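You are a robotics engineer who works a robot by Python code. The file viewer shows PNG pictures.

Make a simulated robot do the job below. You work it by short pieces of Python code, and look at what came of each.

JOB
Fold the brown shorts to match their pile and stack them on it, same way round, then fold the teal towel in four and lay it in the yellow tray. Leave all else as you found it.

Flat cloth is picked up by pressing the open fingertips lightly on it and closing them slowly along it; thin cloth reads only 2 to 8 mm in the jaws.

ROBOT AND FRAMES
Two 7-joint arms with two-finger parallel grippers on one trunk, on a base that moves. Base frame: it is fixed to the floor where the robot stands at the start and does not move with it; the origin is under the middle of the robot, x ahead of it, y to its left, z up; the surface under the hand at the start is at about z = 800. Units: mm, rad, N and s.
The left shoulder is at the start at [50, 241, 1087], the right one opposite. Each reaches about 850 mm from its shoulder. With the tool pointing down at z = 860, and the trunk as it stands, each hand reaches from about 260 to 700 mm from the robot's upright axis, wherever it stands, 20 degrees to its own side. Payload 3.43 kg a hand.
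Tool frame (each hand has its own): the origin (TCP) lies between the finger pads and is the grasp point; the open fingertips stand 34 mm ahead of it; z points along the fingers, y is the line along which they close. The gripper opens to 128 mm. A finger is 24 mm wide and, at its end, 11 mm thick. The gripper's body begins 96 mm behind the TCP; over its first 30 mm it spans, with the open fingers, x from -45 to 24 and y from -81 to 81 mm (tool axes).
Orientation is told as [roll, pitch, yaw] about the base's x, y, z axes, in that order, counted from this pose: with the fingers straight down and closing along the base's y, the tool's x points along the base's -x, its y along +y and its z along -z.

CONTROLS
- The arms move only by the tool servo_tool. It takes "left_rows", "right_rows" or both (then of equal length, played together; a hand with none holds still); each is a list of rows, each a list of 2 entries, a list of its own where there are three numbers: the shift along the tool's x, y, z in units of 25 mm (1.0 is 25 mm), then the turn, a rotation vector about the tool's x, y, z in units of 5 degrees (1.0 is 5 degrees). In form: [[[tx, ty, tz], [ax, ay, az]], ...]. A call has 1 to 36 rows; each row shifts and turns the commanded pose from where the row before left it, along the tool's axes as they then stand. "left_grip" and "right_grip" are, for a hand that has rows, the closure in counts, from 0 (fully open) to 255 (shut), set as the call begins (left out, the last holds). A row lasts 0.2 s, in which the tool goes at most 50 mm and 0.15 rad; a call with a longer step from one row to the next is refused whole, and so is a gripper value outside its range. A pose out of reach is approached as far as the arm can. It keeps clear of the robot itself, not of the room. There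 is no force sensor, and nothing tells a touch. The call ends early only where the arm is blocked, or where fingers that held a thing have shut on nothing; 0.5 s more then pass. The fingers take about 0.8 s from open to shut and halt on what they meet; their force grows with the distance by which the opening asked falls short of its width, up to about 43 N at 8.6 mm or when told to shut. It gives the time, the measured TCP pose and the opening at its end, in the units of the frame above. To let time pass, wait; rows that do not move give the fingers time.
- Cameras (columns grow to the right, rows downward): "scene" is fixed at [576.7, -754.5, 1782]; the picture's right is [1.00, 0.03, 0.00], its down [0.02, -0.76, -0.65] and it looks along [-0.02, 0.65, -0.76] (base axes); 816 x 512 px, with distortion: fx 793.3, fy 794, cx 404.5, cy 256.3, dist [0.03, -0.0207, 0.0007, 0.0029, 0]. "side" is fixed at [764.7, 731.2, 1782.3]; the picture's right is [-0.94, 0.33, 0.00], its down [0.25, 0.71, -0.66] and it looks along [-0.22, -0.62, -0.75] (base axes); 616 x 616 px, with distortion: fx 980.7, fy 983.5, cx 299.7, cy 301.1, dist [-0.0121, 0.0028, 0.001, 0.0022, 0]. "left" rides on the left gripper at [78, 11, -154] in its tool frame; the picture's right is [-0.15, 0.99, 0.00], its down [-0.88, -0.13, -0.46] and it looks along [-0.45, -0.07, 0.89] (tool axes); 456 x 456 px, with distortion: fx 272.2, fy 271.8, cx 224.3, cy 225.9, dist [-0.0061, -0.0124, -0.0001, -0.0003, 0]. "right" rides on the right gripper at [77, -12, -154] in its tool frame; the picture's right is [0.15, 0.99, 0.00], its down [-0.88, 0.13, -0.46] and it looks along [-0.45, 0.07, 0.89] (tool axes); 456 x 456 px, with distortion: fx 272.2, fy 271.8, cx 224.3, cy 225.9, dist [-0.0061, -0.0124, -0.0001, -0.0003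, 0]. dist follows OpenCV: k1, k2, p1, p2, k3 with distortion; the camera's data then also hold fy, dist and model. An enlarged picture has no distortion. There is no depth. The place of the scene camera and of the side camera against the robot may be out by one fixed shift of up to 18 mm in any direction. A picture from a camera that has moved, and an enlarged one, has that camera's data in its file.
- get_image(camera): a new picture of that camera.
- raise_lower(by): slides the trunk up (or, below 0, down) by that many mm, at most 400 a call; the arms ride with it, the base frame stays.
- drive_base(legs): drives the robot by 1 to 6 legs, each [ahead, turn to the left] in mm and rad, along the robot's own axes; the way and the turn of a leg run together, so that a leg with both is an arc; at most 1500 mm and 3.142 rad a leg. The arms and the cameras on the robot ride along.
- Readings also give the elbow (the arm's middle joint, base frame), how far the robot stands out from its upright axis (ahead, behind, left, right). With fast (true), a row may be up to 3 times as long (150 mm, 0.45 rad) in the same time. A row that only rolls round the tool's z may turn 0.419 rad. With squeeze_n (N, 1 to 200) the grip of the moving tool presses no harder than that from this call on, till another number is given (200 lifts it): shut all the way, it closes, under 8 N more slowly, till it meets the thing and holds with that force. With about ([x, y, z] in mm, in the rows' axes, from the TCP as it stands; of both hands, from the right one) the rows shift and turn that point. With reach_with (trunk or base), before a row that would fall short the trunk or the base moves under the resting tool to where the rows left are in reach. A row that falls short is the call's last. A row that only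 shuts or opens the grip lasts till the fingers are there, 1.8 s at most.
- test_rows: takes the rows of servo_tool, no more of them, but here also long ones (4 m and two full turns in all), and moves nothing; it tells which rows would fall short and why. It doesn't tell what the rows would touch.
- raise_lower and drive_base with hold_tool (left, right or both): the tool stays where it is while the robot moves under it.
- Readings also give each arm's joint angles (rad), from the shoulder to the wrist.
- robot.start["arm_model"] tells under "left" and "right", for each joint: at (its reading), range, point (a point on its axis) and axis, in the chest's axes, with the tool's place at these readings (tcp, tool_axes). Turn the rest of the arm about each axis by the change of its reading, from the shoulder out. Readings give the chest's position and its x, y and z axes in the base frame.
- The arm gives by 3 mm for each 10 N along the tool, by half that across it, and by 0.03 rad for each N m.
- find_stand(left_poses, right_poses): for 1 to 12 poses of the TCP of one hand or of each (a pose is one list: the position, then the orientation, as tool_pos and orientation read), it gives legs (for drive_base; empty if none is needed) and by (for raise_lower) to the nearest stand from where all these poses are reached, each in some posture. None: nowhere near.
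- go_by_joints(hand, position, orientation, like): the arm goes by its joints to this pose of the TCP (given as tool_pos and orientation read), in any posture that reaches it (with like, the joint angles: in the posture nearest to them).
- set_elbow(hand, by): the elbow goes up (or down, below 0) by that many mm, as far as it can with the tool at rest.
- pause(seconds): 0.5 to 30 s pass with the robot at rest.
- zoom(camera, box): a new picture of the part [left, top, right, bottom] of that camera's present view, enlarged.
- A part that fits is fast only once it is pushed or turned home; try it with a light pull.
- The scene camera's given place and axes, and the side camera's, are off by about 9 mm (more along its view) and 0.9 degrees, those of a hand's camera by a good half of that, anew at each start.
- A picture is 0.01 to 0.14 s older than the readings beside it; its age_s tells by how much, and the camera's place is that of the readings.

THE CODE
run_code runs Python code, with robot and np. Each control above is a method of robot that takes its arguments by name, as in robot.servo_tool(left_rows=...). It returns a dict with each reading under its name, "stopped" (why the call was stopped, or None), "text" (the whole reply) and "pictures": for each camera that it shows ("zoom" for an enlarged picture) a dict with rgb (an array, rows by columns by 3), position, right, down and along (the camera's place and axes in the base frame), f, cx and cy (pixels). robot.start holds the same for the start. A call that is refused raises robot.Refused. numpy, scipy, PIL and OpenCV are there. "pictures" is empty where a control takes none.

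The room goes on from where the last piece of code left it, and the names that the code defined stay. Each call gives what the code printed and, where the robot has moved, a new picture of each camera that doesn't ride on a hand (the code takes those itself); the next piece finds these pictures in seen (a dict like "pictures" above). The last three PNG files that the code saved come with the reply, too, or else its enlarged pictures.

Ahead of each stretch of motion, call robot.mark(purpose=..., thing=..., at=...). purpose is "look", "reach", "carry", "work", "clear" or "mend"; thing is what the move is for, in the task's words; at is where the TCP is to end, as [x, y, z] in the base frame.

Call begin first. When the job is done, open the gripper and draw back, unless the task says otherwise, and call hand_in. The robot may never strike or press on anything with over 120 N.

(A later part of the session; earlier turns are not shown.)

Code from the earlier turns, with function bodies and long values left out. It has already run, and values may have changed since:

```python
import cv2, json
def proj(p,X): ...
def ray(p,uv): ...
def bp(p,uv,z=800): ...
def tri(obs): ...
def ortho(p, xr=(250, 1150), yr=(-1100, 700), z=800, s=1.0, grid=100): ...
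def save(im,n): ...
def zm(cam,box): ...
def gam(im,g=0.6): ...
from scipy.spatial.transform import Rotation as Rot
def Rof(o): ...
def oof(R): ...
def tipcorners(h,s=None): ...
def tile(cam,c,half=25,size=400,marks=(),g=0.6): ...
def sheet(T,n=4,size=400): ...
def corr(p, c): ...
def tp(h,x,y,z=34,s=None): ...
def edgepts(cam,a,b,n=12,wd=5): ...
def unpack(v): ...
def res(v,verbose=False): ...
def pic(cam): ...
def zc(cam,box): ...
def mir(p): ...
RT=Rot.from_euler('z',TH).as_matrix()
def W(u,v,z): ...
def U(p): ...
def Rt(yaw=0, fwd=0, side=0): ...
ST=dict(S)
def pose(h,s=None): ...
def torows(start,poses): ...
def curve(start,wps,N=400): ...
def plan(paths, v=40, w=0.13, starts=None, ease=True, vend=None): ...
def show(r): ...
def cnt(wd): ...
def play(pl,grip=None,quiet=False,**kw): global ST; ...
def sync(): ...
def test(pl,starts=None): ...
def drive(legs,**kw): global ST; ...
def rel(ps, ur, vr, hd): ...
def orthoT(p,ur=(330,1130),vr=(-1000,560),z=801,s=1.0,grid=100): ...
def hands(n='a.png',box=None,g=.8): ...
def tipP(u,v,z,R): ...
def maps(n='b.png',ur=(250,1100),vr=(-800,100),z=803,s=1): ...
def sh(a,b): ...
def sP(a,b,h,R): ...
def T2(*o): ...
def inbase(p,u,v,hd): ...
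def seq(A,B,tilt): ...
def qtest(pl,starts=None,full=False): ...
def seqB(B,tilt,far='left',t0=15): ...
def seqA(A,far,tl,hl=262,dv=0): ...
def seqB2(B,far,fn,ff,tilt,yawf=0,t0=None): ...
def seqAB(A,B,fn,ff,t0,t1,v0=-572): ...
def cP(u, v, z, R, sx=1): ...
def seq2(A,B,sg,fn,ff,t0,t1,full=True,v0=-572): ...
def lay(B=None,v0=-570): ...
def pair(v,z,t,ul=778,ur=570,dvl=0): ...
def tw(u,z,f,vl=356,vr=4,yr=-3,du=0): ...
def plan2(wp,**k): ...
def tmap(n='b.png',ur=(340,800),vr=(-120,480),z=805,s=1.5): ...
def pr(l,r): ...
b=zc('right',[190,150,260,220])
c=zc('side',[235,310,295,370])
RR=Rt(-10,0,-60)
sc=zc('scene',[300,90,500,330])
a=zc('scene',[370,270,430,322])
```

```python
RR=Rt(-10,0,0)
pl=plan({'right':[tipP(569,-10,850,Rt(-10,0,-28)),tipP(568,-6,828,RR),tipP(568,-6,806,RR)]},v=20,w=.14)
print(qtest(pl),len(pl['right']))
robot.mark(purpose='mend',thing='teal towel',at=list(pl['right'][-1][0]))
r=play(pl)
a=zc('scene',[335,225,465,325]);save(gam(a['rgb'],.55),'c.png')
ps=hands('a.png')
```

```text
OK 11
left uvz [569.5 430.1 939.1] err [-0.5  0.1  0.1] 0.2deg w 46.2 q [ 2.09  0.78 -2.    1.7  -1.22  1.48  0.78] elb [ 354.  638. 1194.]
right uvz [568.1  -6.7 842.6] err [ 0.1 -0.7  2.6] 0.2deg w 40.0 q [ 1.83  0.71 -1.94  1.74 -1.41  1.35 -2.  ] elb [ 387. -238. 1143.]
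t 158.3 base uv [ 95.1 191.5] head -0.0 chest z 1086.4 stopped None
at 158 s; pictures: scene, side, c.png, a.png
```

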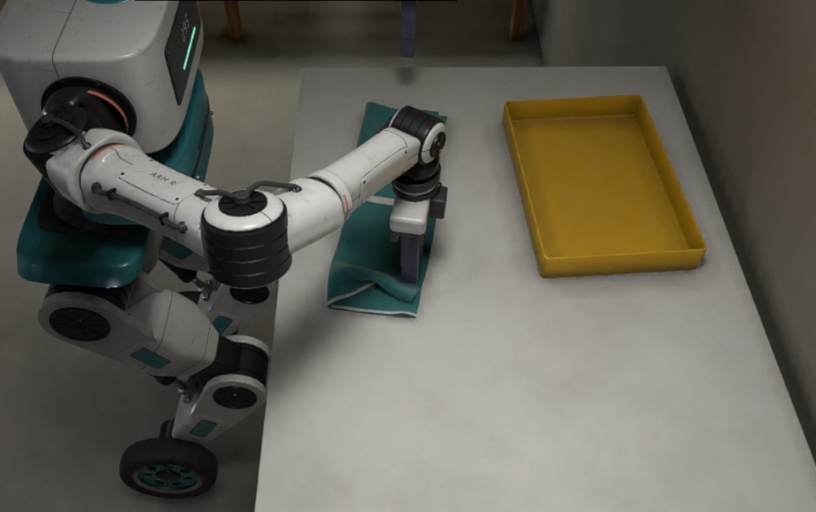

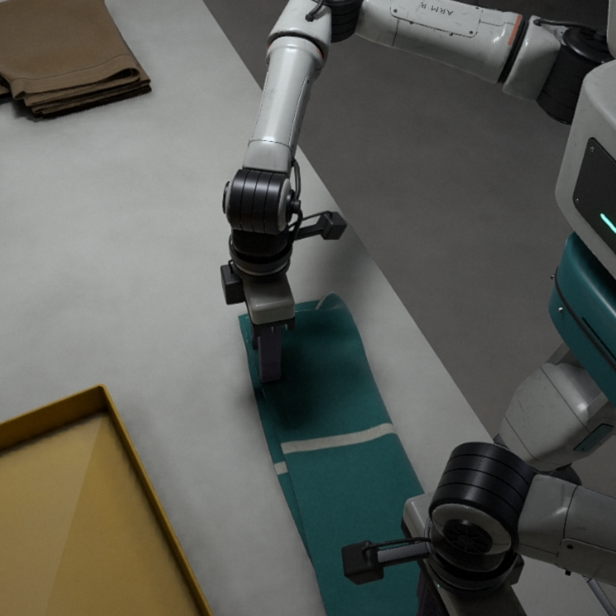

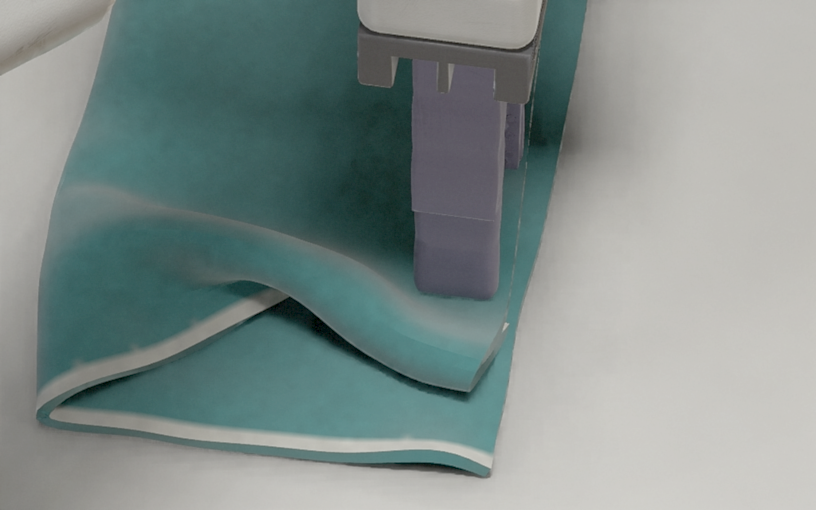

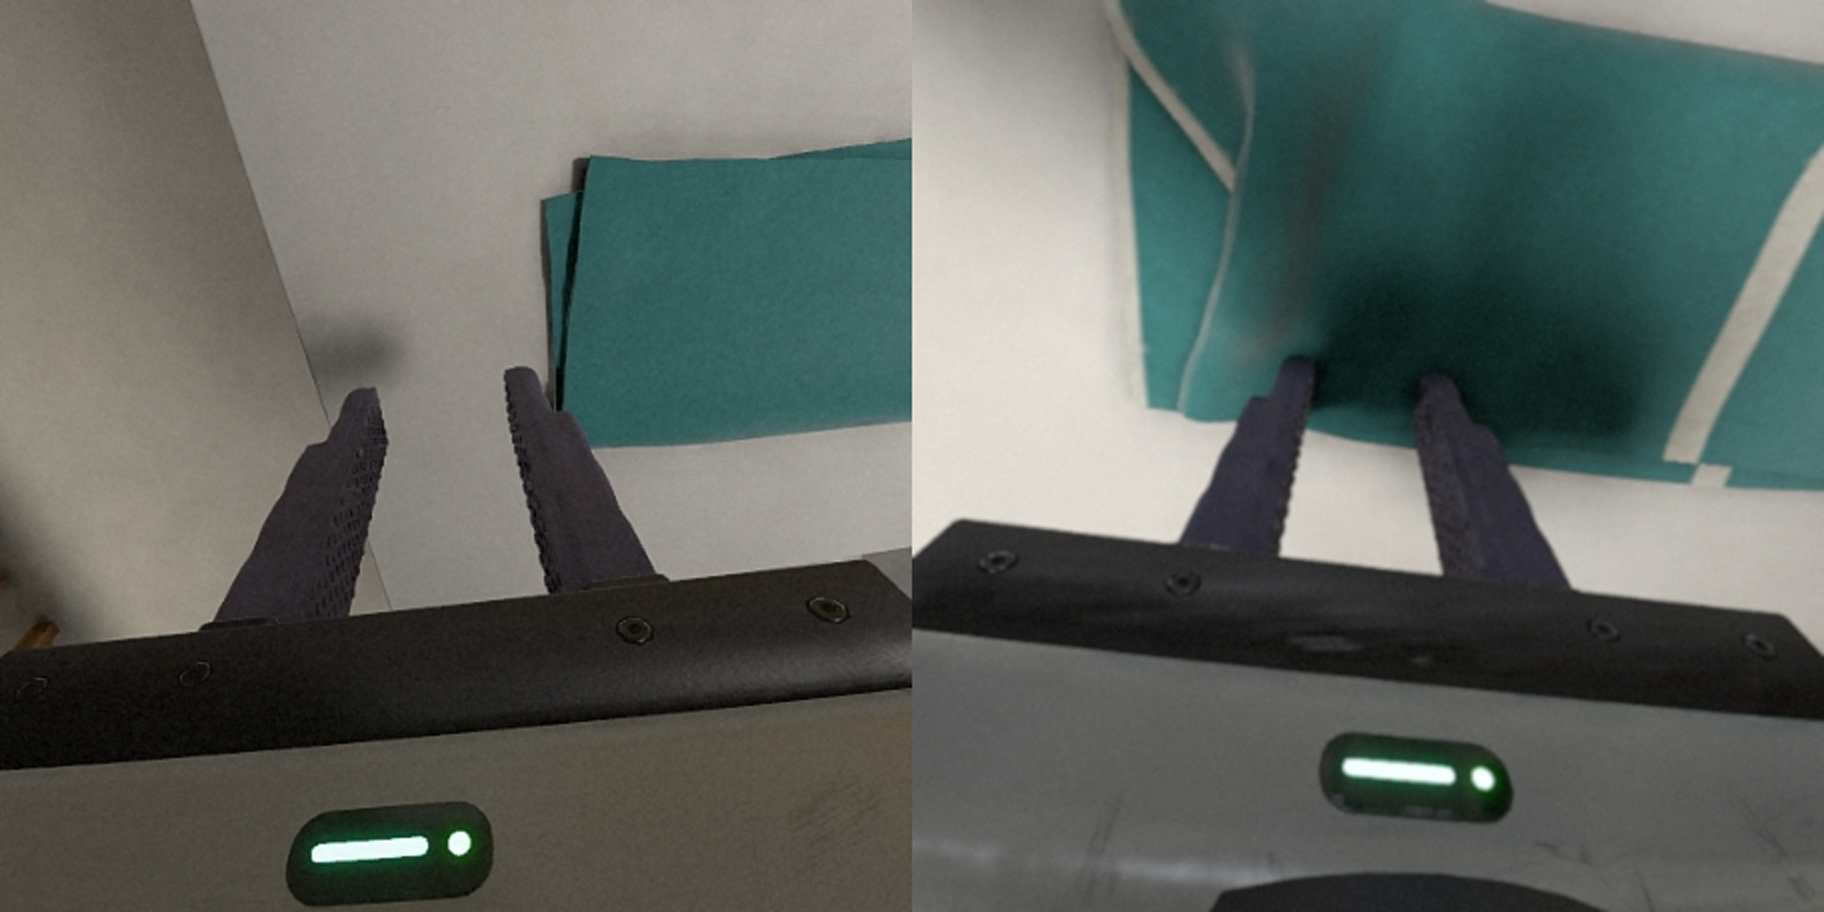

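```python
robot.mark(purpose='mend',thing='teal towel',at=list(tipP(562,30,862,RR)[0]))
for g,(u,v) in zip((cnt(28),cnt(16),255),((569,0),(570,6),(571,11))):
    play({'right':[tipP(u,v,806.5,RR)]*(1 if g!=255 else 2)},grip={'right':g},quiet=True)
print(ST['right_gripper_width'])
pl=plan({'right':[tipP(569,15,832,RR),tipP(560,28,864,Rt(-10,0,-15))]},v=20)
r=play(pl)
a=zc('scene',[335,205,465,325]);save(gam(a['rgb'],.55),'c.png')
ps=hands('a.png')
```

```text
8.7
left uvz [569.9 429.9 939. ] err [-0.1 -0.1  0. ] 0.3deg w 46.2 q [ 2.09  0.78 -2.    1.7  -1.22  1.49  0.78] elb [ 354.  638. 1194.]
right uvz [560.7  36.4 897.4] err [ 0.7 -0.4  0.6] 0.2deg w 8.4 q [ 1.93  0.44 -1.92  1.66 -1.36  1.6  -1.83] elb [ 420. -162. 1182.]
t 162.2 base uv [ 95.2 191.5] head -0.0 chest z 1086.2 stopped None
at 162 s; pictures: scene, side, c.png, a.png
```

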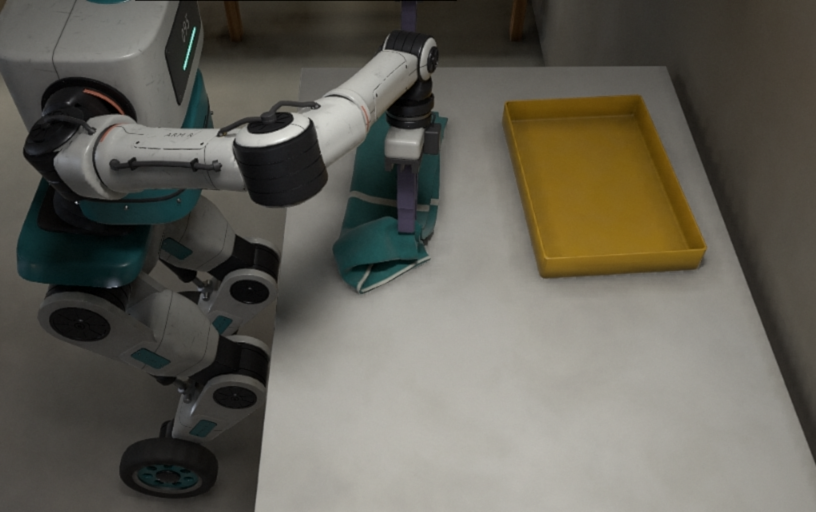

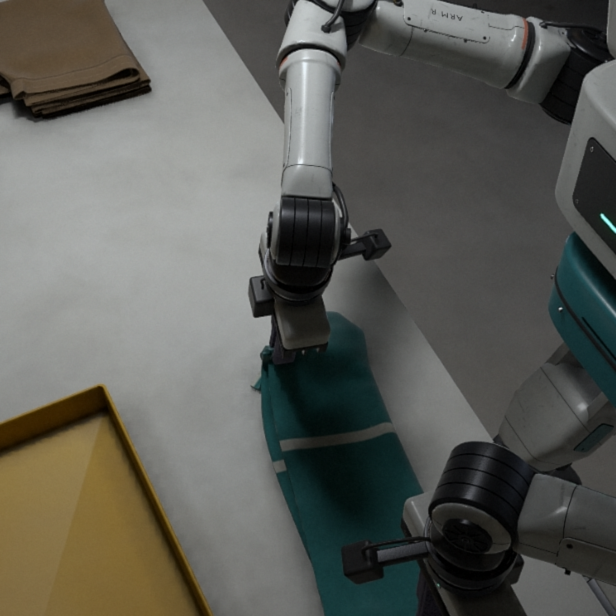

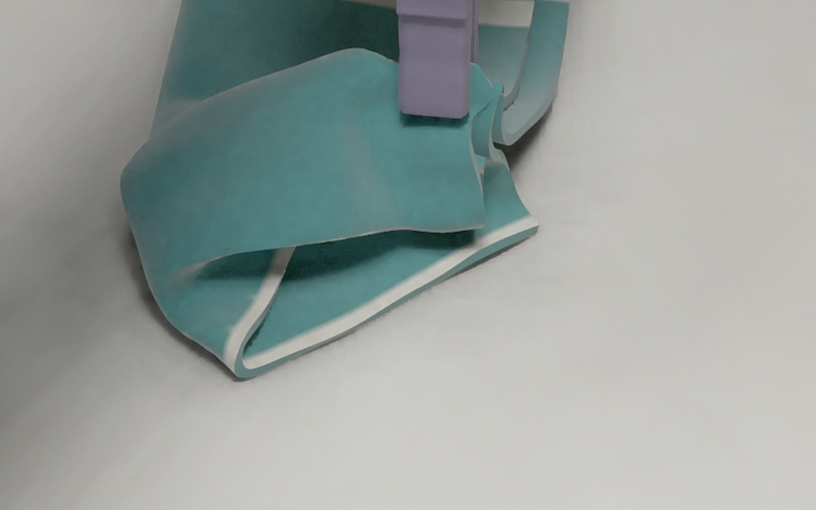

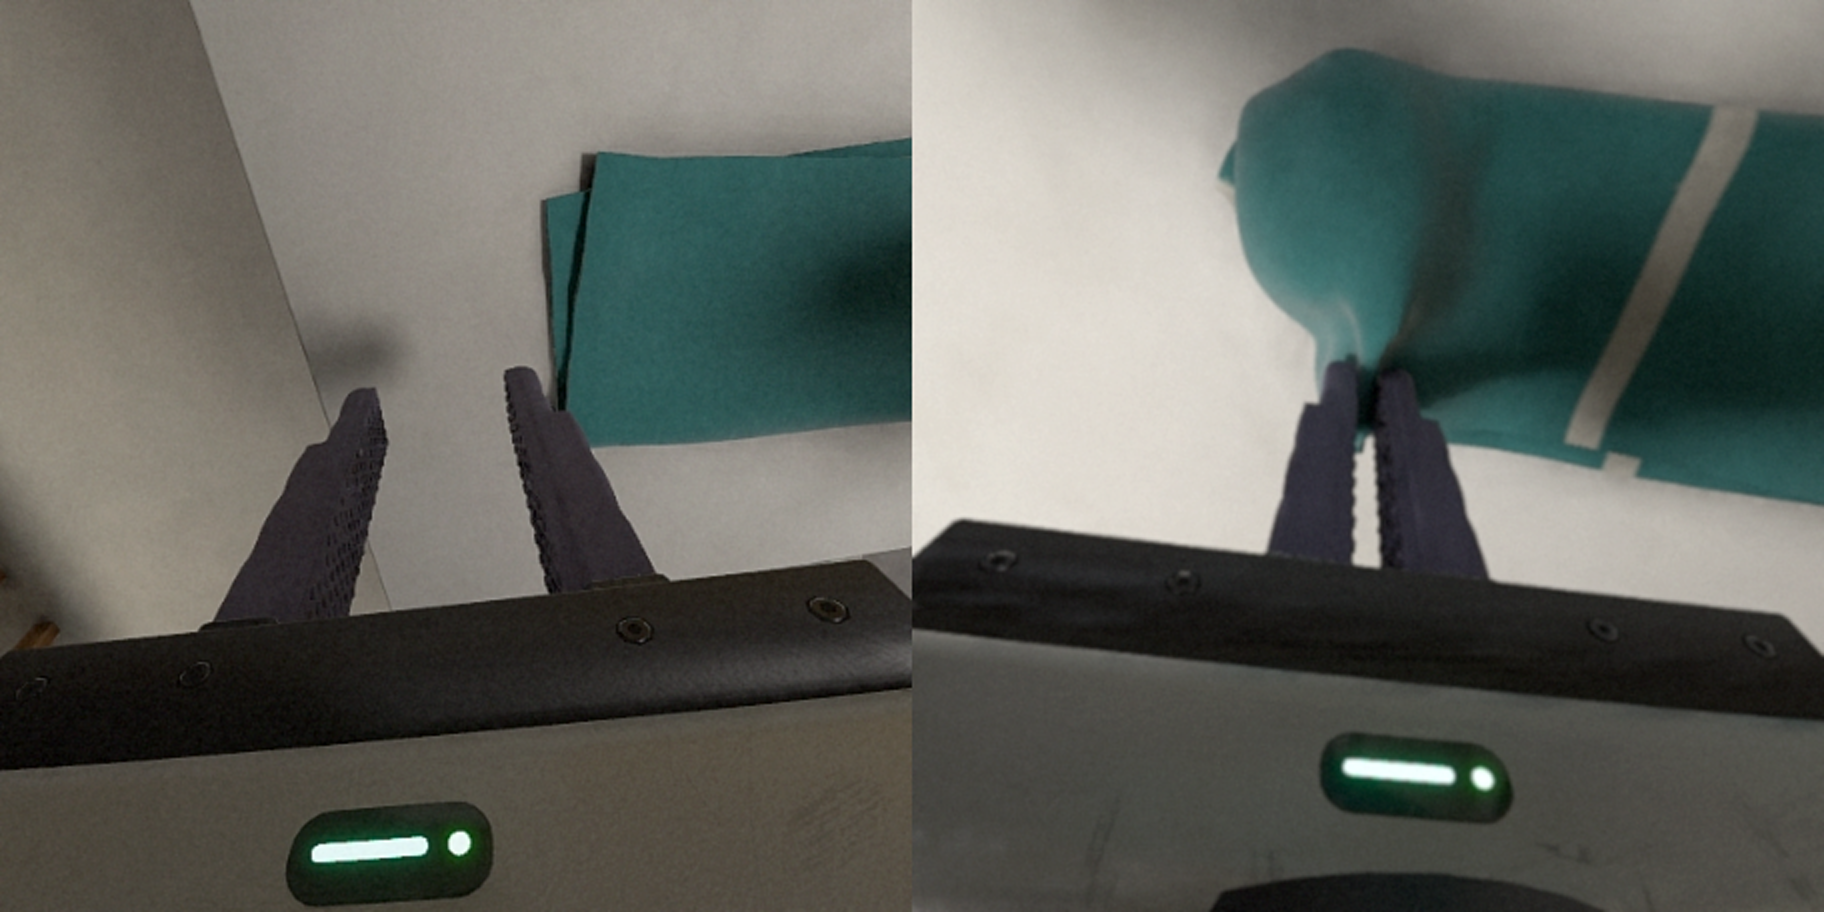

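```python
a=zc('scene',[375,222,445,272]);save(gam(a['rgb'],.55),'c.png')
c=zc('side',[235,330,305,410]);save(gam(c['rgb'],.5),'a.png')
tmap('b.png',(380,780),(-180,480),806,1.5)
```

```text
at 162 s; pictures: c.png, a.png, b.png
```

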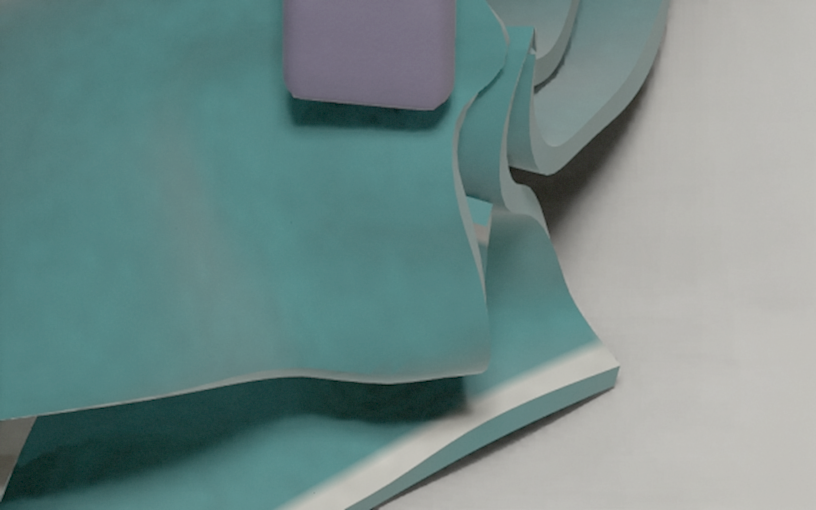

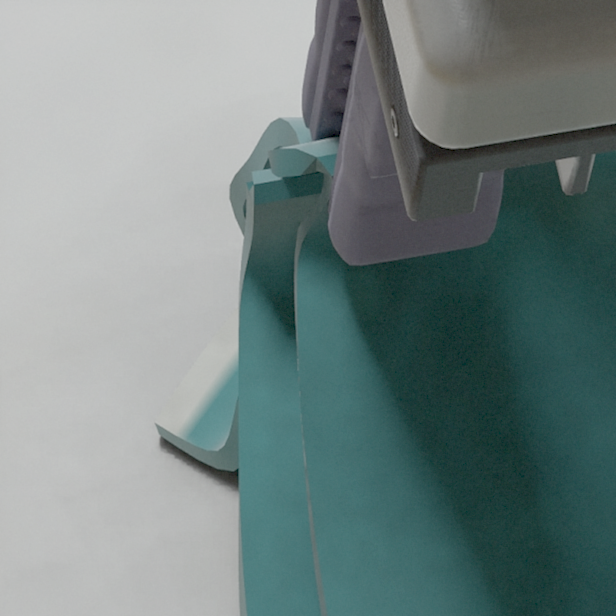

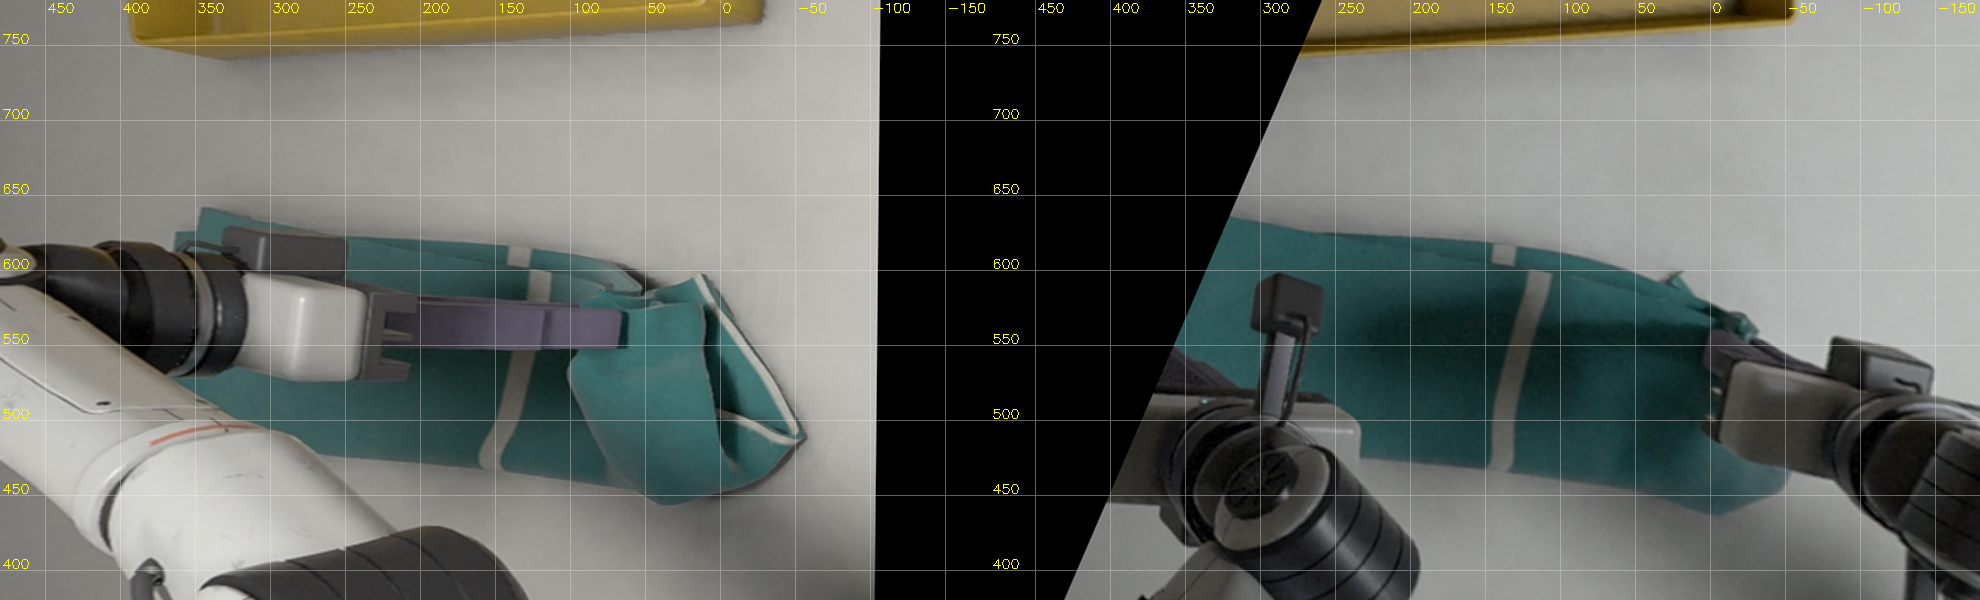

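```python
pl=plan({'right':[tipP(563,12,856,Rt(-10,0,-28)),tipP(567,6,832,Rt(-10,0,-30)),tipP(570,9,816,Rt(-10,0,-18))]},v=15,w=.11)
print(qtest(pl),len(pl['right']))
robot.mark(purpose='mend',thing='teal towel',at=list(pl['right'][-1][0]))
r=play(pl)
a=zc('scene',[315,215,475,325]);save(gam(a['rgb'],.55),'c.png')
tmap('b.png',(380,780),(-180,480),806,1.5);ps=hands('a.png')
```

```text
OK 8
left uvz [569.5 430.1 939. ] err [-0.5  0.1  0. ] 0.2deg w 46.2 q [ 2.09  0.78 -2.    1.7  -1.22  1.49  0.78] elb [ 354.  638. 1194.]
right uvz [570.7  18.5 851. ] err [ 0.7 -1.   2.7] 0.8deg w 8.4 q [ 1.87  0.41 -2.01  1.63 -1.44  1.54 -1.82] elb [ 428. -155. 1164.]
t 164.2 base uv [ 95.2 191.5] head -0.0 chest z 1085.6 stopped None
at 164 s; pictures: scene, side, c.png, b.png, a.png
```

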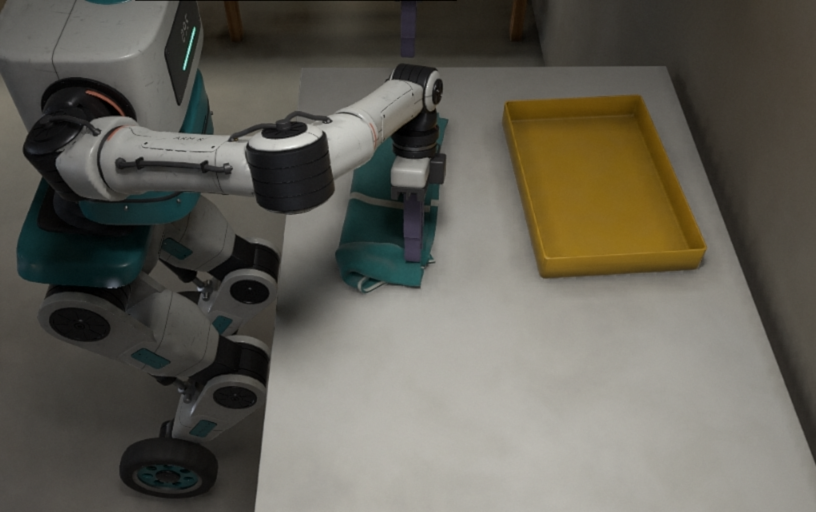

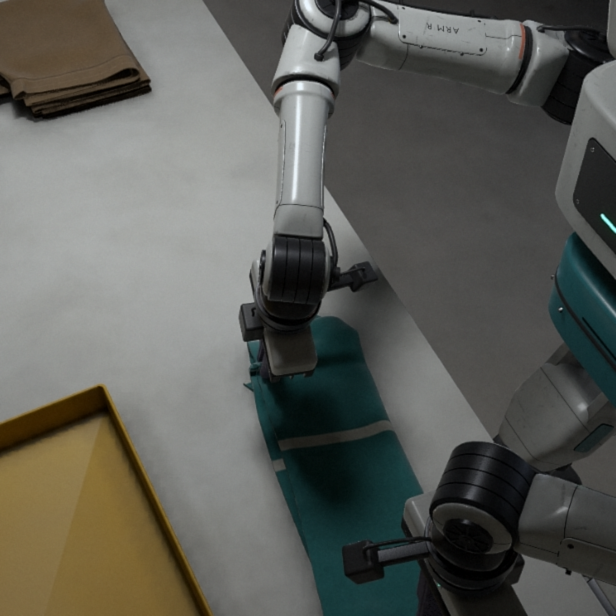

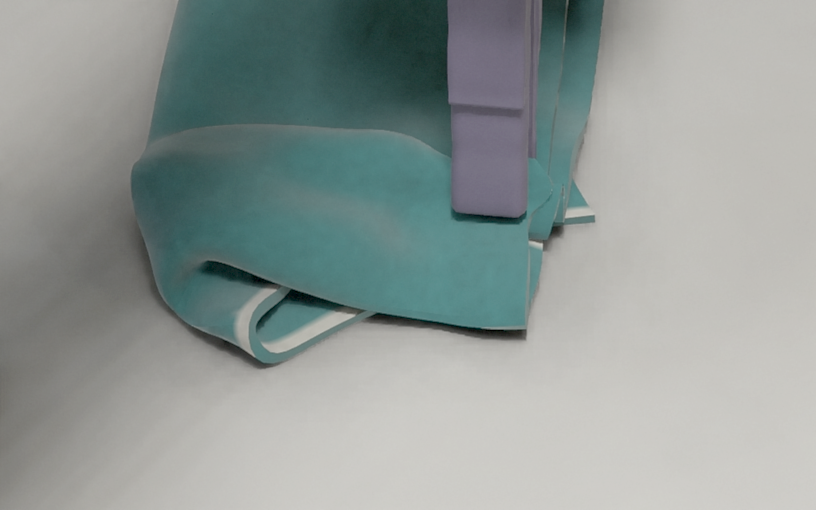

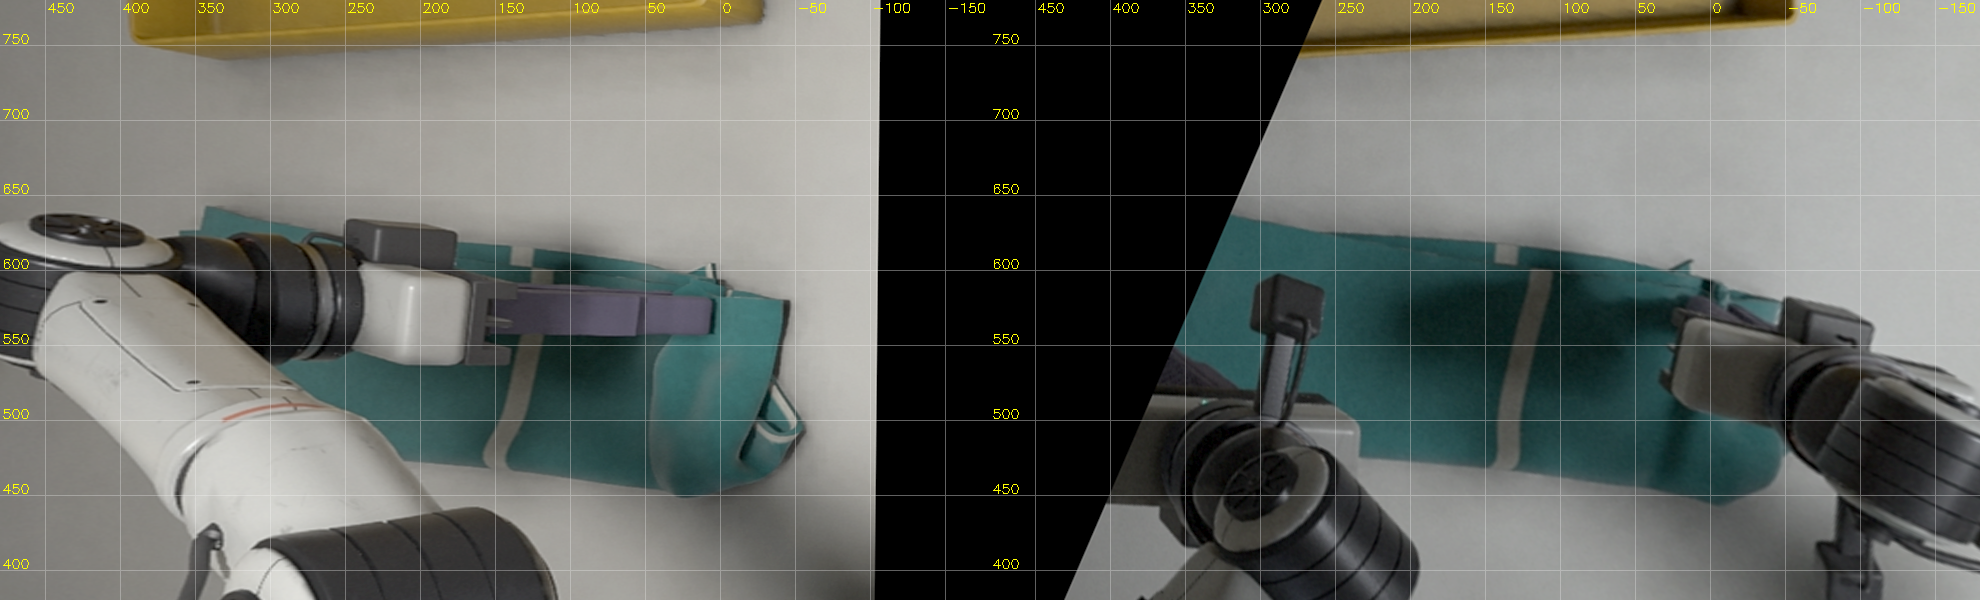

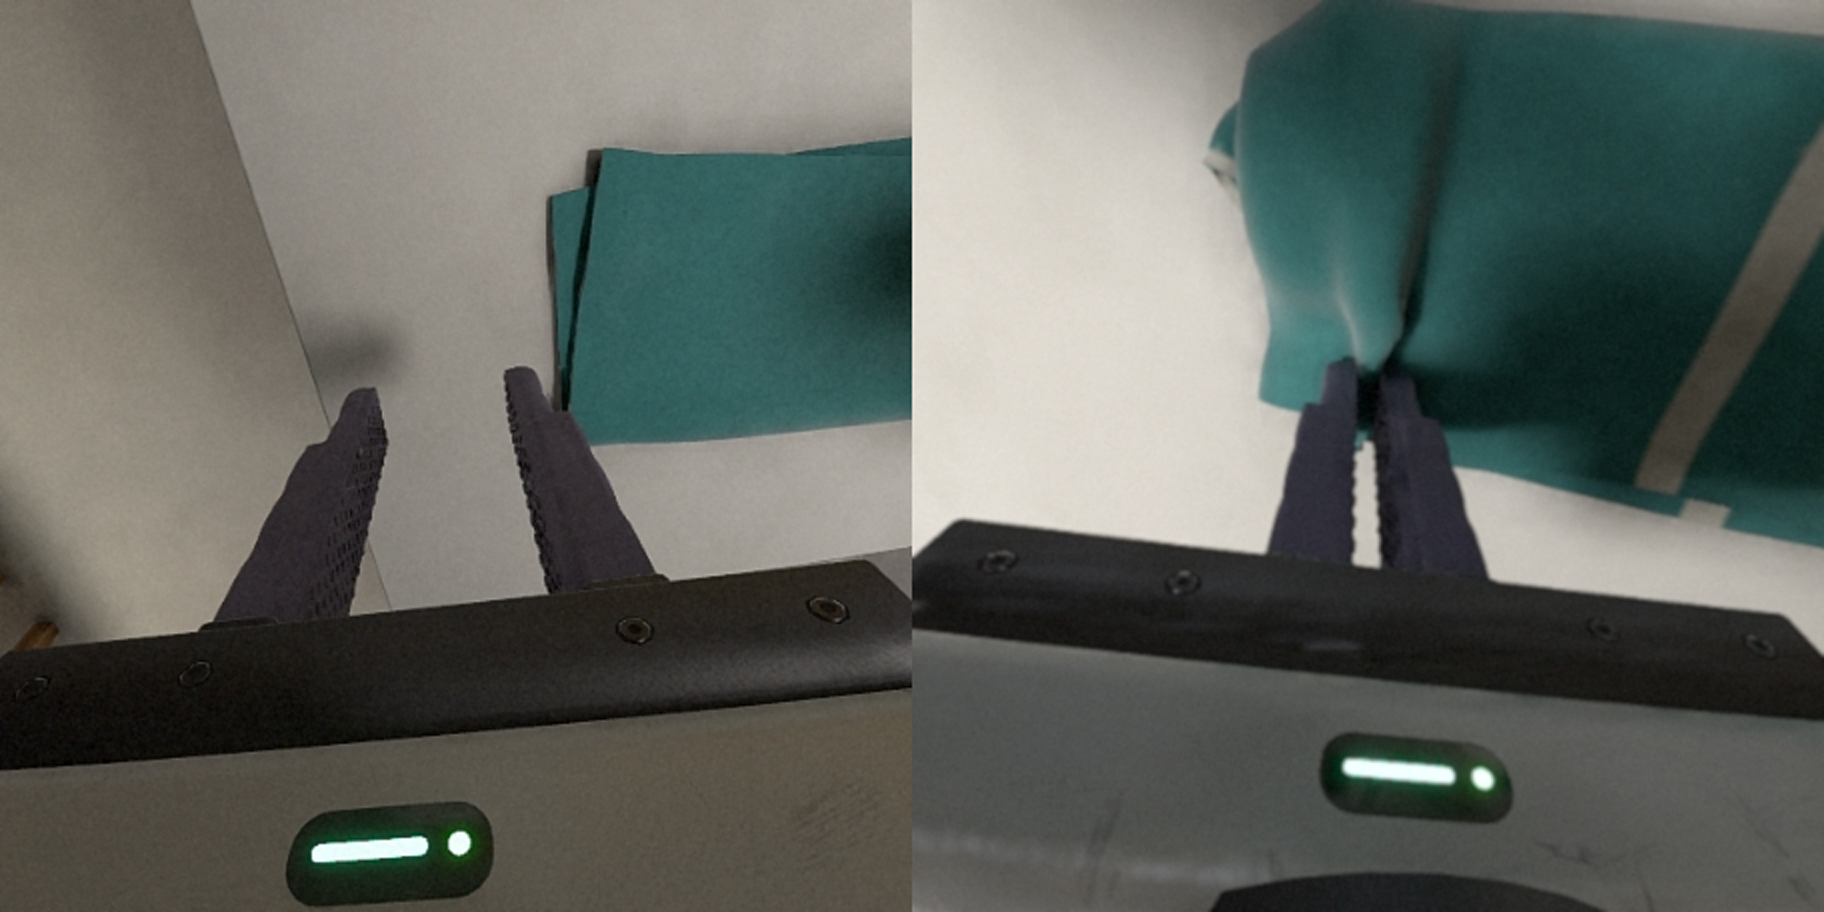

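```python
R1=Rt(-10,0,-14)
robot.mark(purpose='mend',thing='teal towel',at=list(tipP(562,-40,862,Rt(-5,0,5))[0]))
play({'right':[tipP(570,6,819,Rt(-10,0,-18)),tipP(568,-8,824,R1)]},grip={'right':cnt(46)},quiet=True)
pl=plan({'right':[tipP(566,-16,845,Rt(-8,0,-6)),tipP(562,-40,862,Rt(-5,0,5))]},v=20)
r=play(pl)
a=zc('scene',[315,215,475,325]);save(gam(a['rgb'],.55),'c.png')
ps=hands('a.png')
save(gam(np.hstack([orthoT(a,(400,660),(-140,160),806,2.4,50),orthoT(ps[1],(400,660),(-140,160),806,2.4,50)]),.6),'b.png')
```

```text
left uvz [569.9 430.1 939. ] err [-0.1  0.1  0. ] 0.2deg w 46.2 q [ 2.09  0.78 -2.    1.7  -1.22  1.49  0.78] elb [ 354.  638. 1194.]
right uvz [562.1 -43.2 896.2] err [ 0.1 -0.2  0.3] 0.2deg w 46.2 q [ 1.92  0.87 -1.9   1.77 -1.3   1.42 -2.21] elb [ 349. -274. 1154.]
t 166.8 base uv [ 95.2 191.5] head -0.0 chest z 1086.2 stopped None
at 167 s; pictures: scene, side, c.png, a.png, b.png
```

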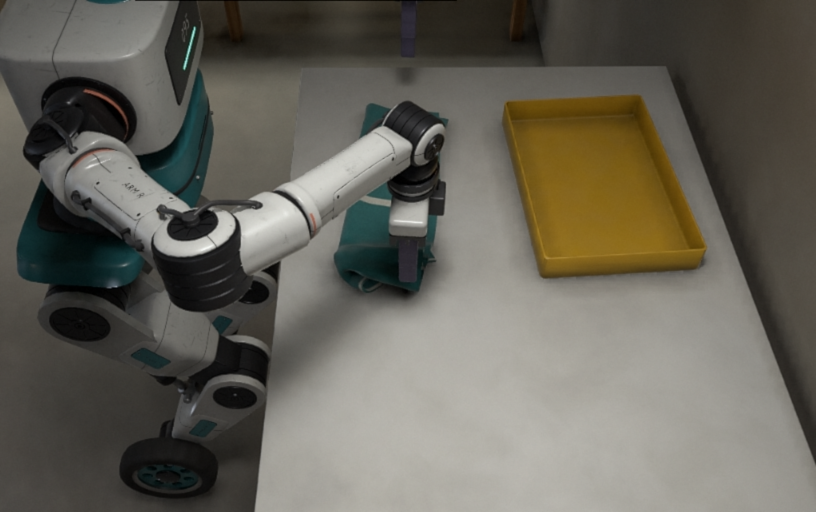

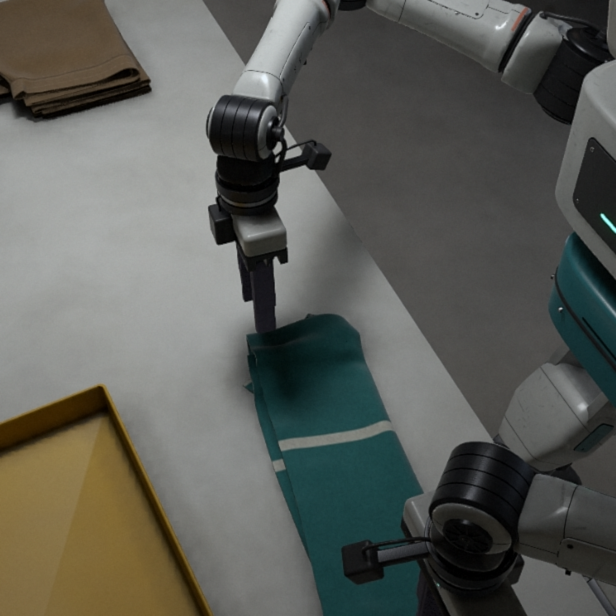

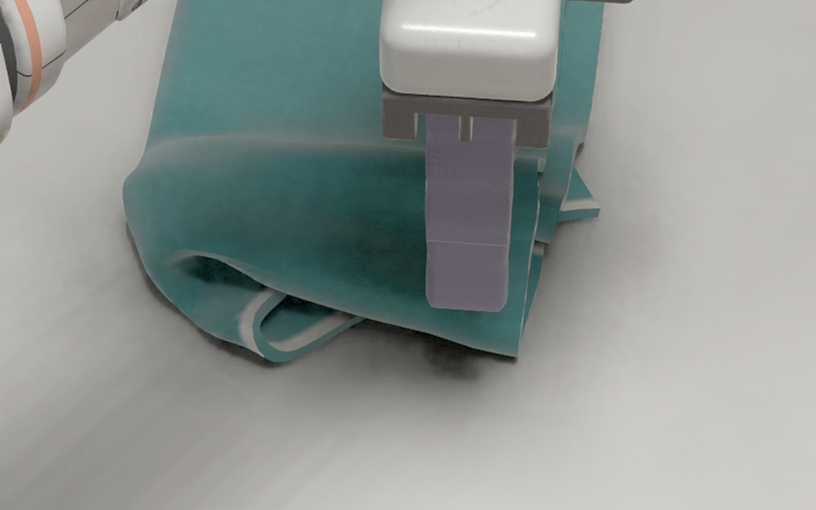

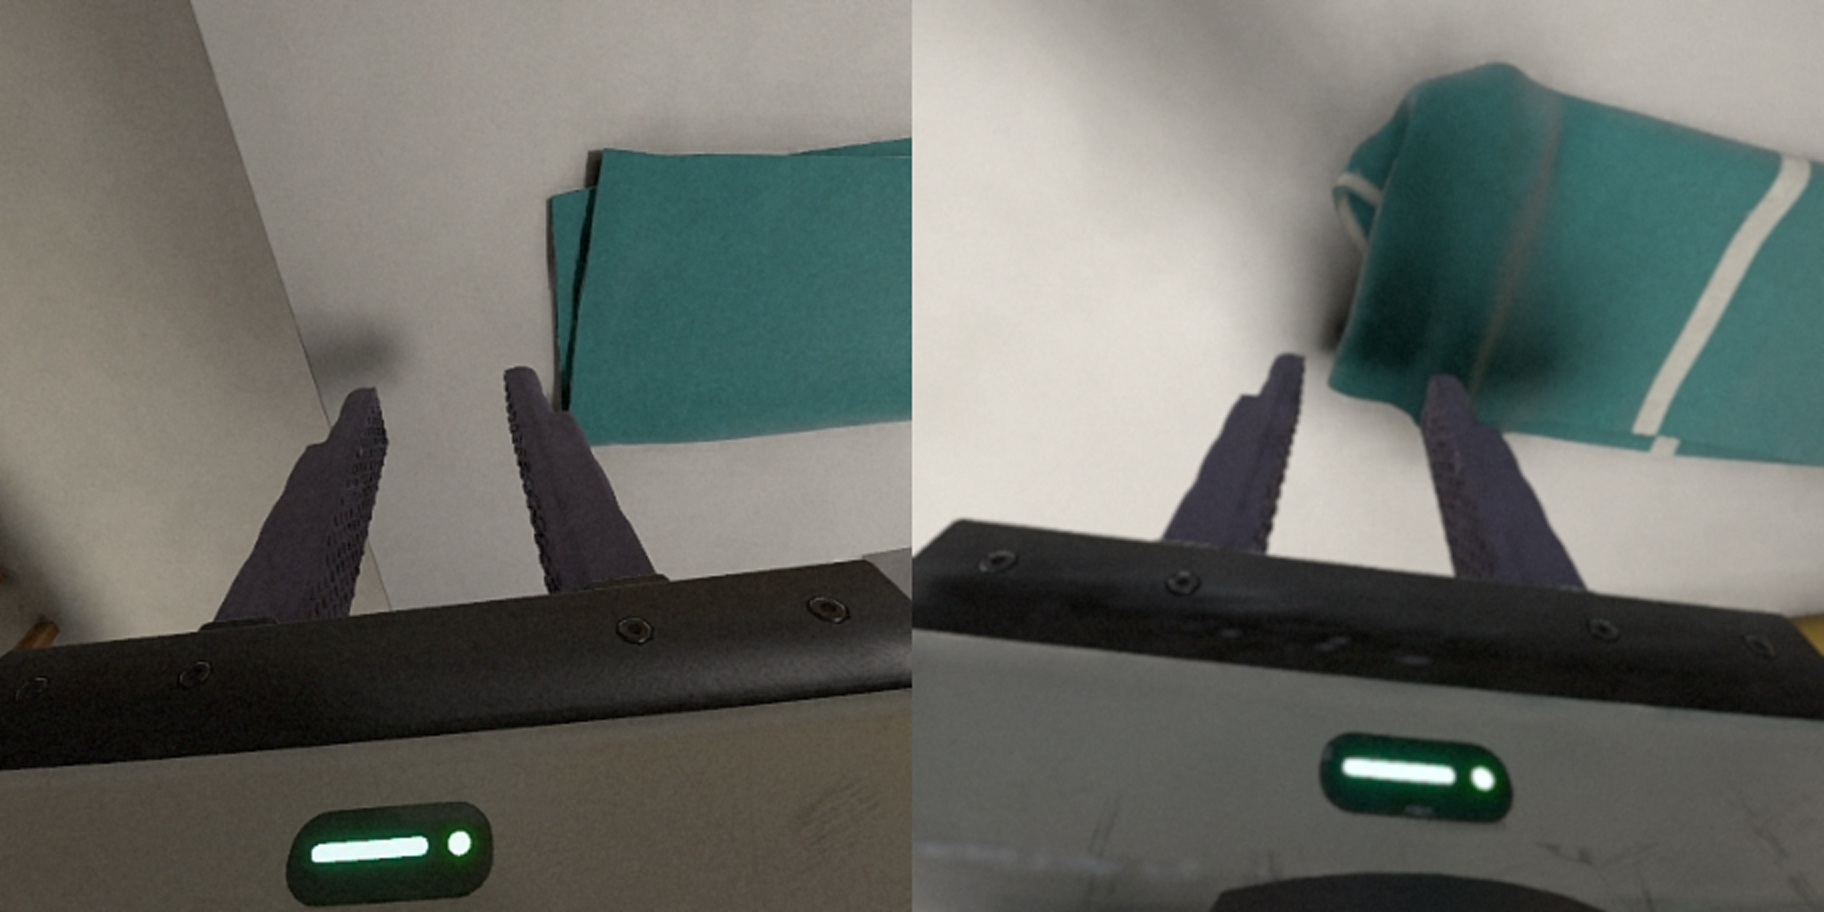

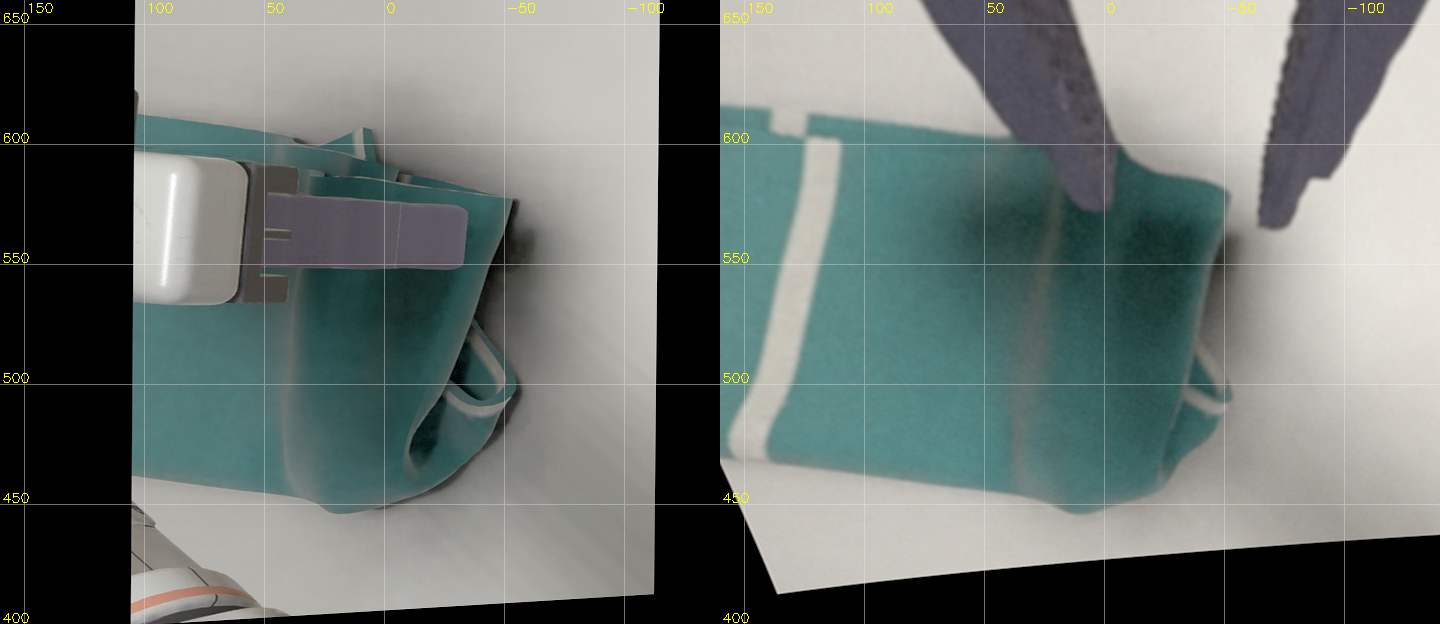

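```python
a=zc('scene',[405,240,455,290]);c=zc('side',[230,330,300,410])
save(gam(np.hstack([orthoT(a,(560,640),(-60,60),804.5,7,10),orthoT(c,(560,640),(-60,60),804.5,7,10)]),.55),'b.png')
save(gam(a['rgb'],.55),'c.png');save(gam(c['rgb'],.5),'a.png')
```

```text
at 167 s; pictures: b.png, c.png, a.png
```

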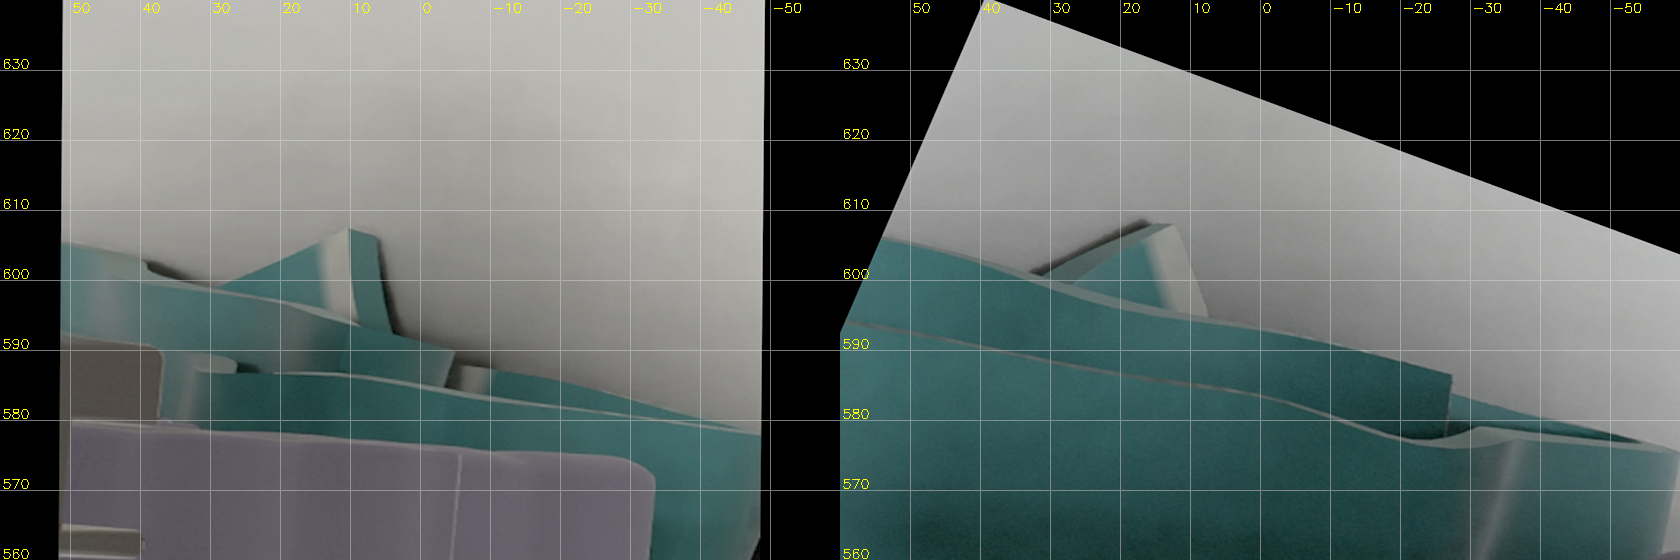

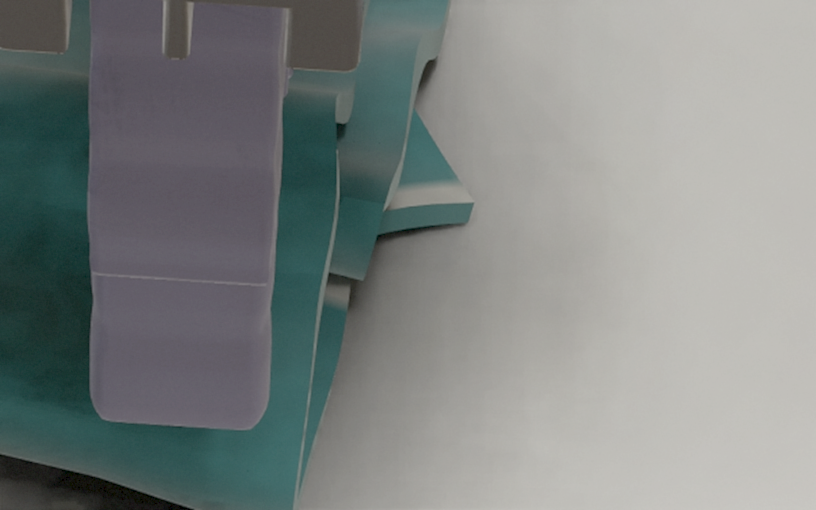

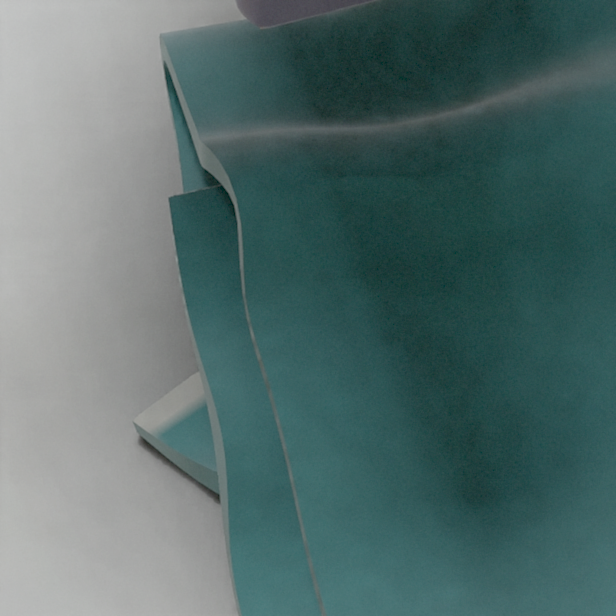

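```python
def Rs(yaw,side,fwd=0):
    # yaw first, then tip about the tool's own x (side>0: fingers toward the left of the closing line)
    R=Rt(yaw,0,0);n=RT@np.array([np.sin(np.radians(-yaw)),np.cos(np.radians(yaw)),0.]);n=n*np.sign((RT.T@n)[1])
    ax=np.cross(n,[0,0,1.])
    return Rot.from_rotvec(ax*np.radians(side)).as_matrix()@Rot.from_rotvec(-n*np.radians(fwd)).as_matrix()@R
print(np.abs(Rs(0,9)-Rt(0,0,9)).max(),np.abs(Rs(0,0,9)-Rt(0,9,0)).max(),np.abs(Rs(180,9)-Rt(180,0,9)).max())
RS=Rs(-18,9);n=np.array([.31,.95]);c0=np.array([564.5,-42.5])
pl=plan({'right':[tipP(*c0,830,RS),tipP(*c0,803.8,RS)]},v=18)
print(qtest(pl),len(pl['right']))
robot.mark(purpose='mend',thing='teal towel',at=list(pl['right'][-1][0]))
r=play(pl,grip={'right':cnt(36)})
a=zc('scene',[335,225,465,325]);save(gam(a['rgb'],.55),'c.png')
b=zc('right',[140,90,320,270]);save(cv2.resize(gam(b['rgb'],.6),None,fx=2,fy=2),'a.png')
```

```text
1.1102230246251565e-16 1.1102230246251565e-16 1.1102230246251565e-16
OK 5
left uvz [569.6 430.1 939.1] err [-0.4  0.1  0.1] 0.2deg w 46.2 q [ 2.09  0.78 -2.    1.7  -1.22  1.48  0.78] elb [ 354.  638. 1194.]
right uvz [563.3 -47.8 839.2] err [ 0.5 -0.2  1.8] 0.2deg w 36.3 q [ 1.82  0.94 -1.93  1.82 -1.41  1.24 -2.01] elb [ 340. -288. 1127.]
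t 168.2 base uv [ 95.2 191.5] head -0.0 chest z 1086.2 stopped None
at 168 s; pictures: scene, side, c.png, a.png
```

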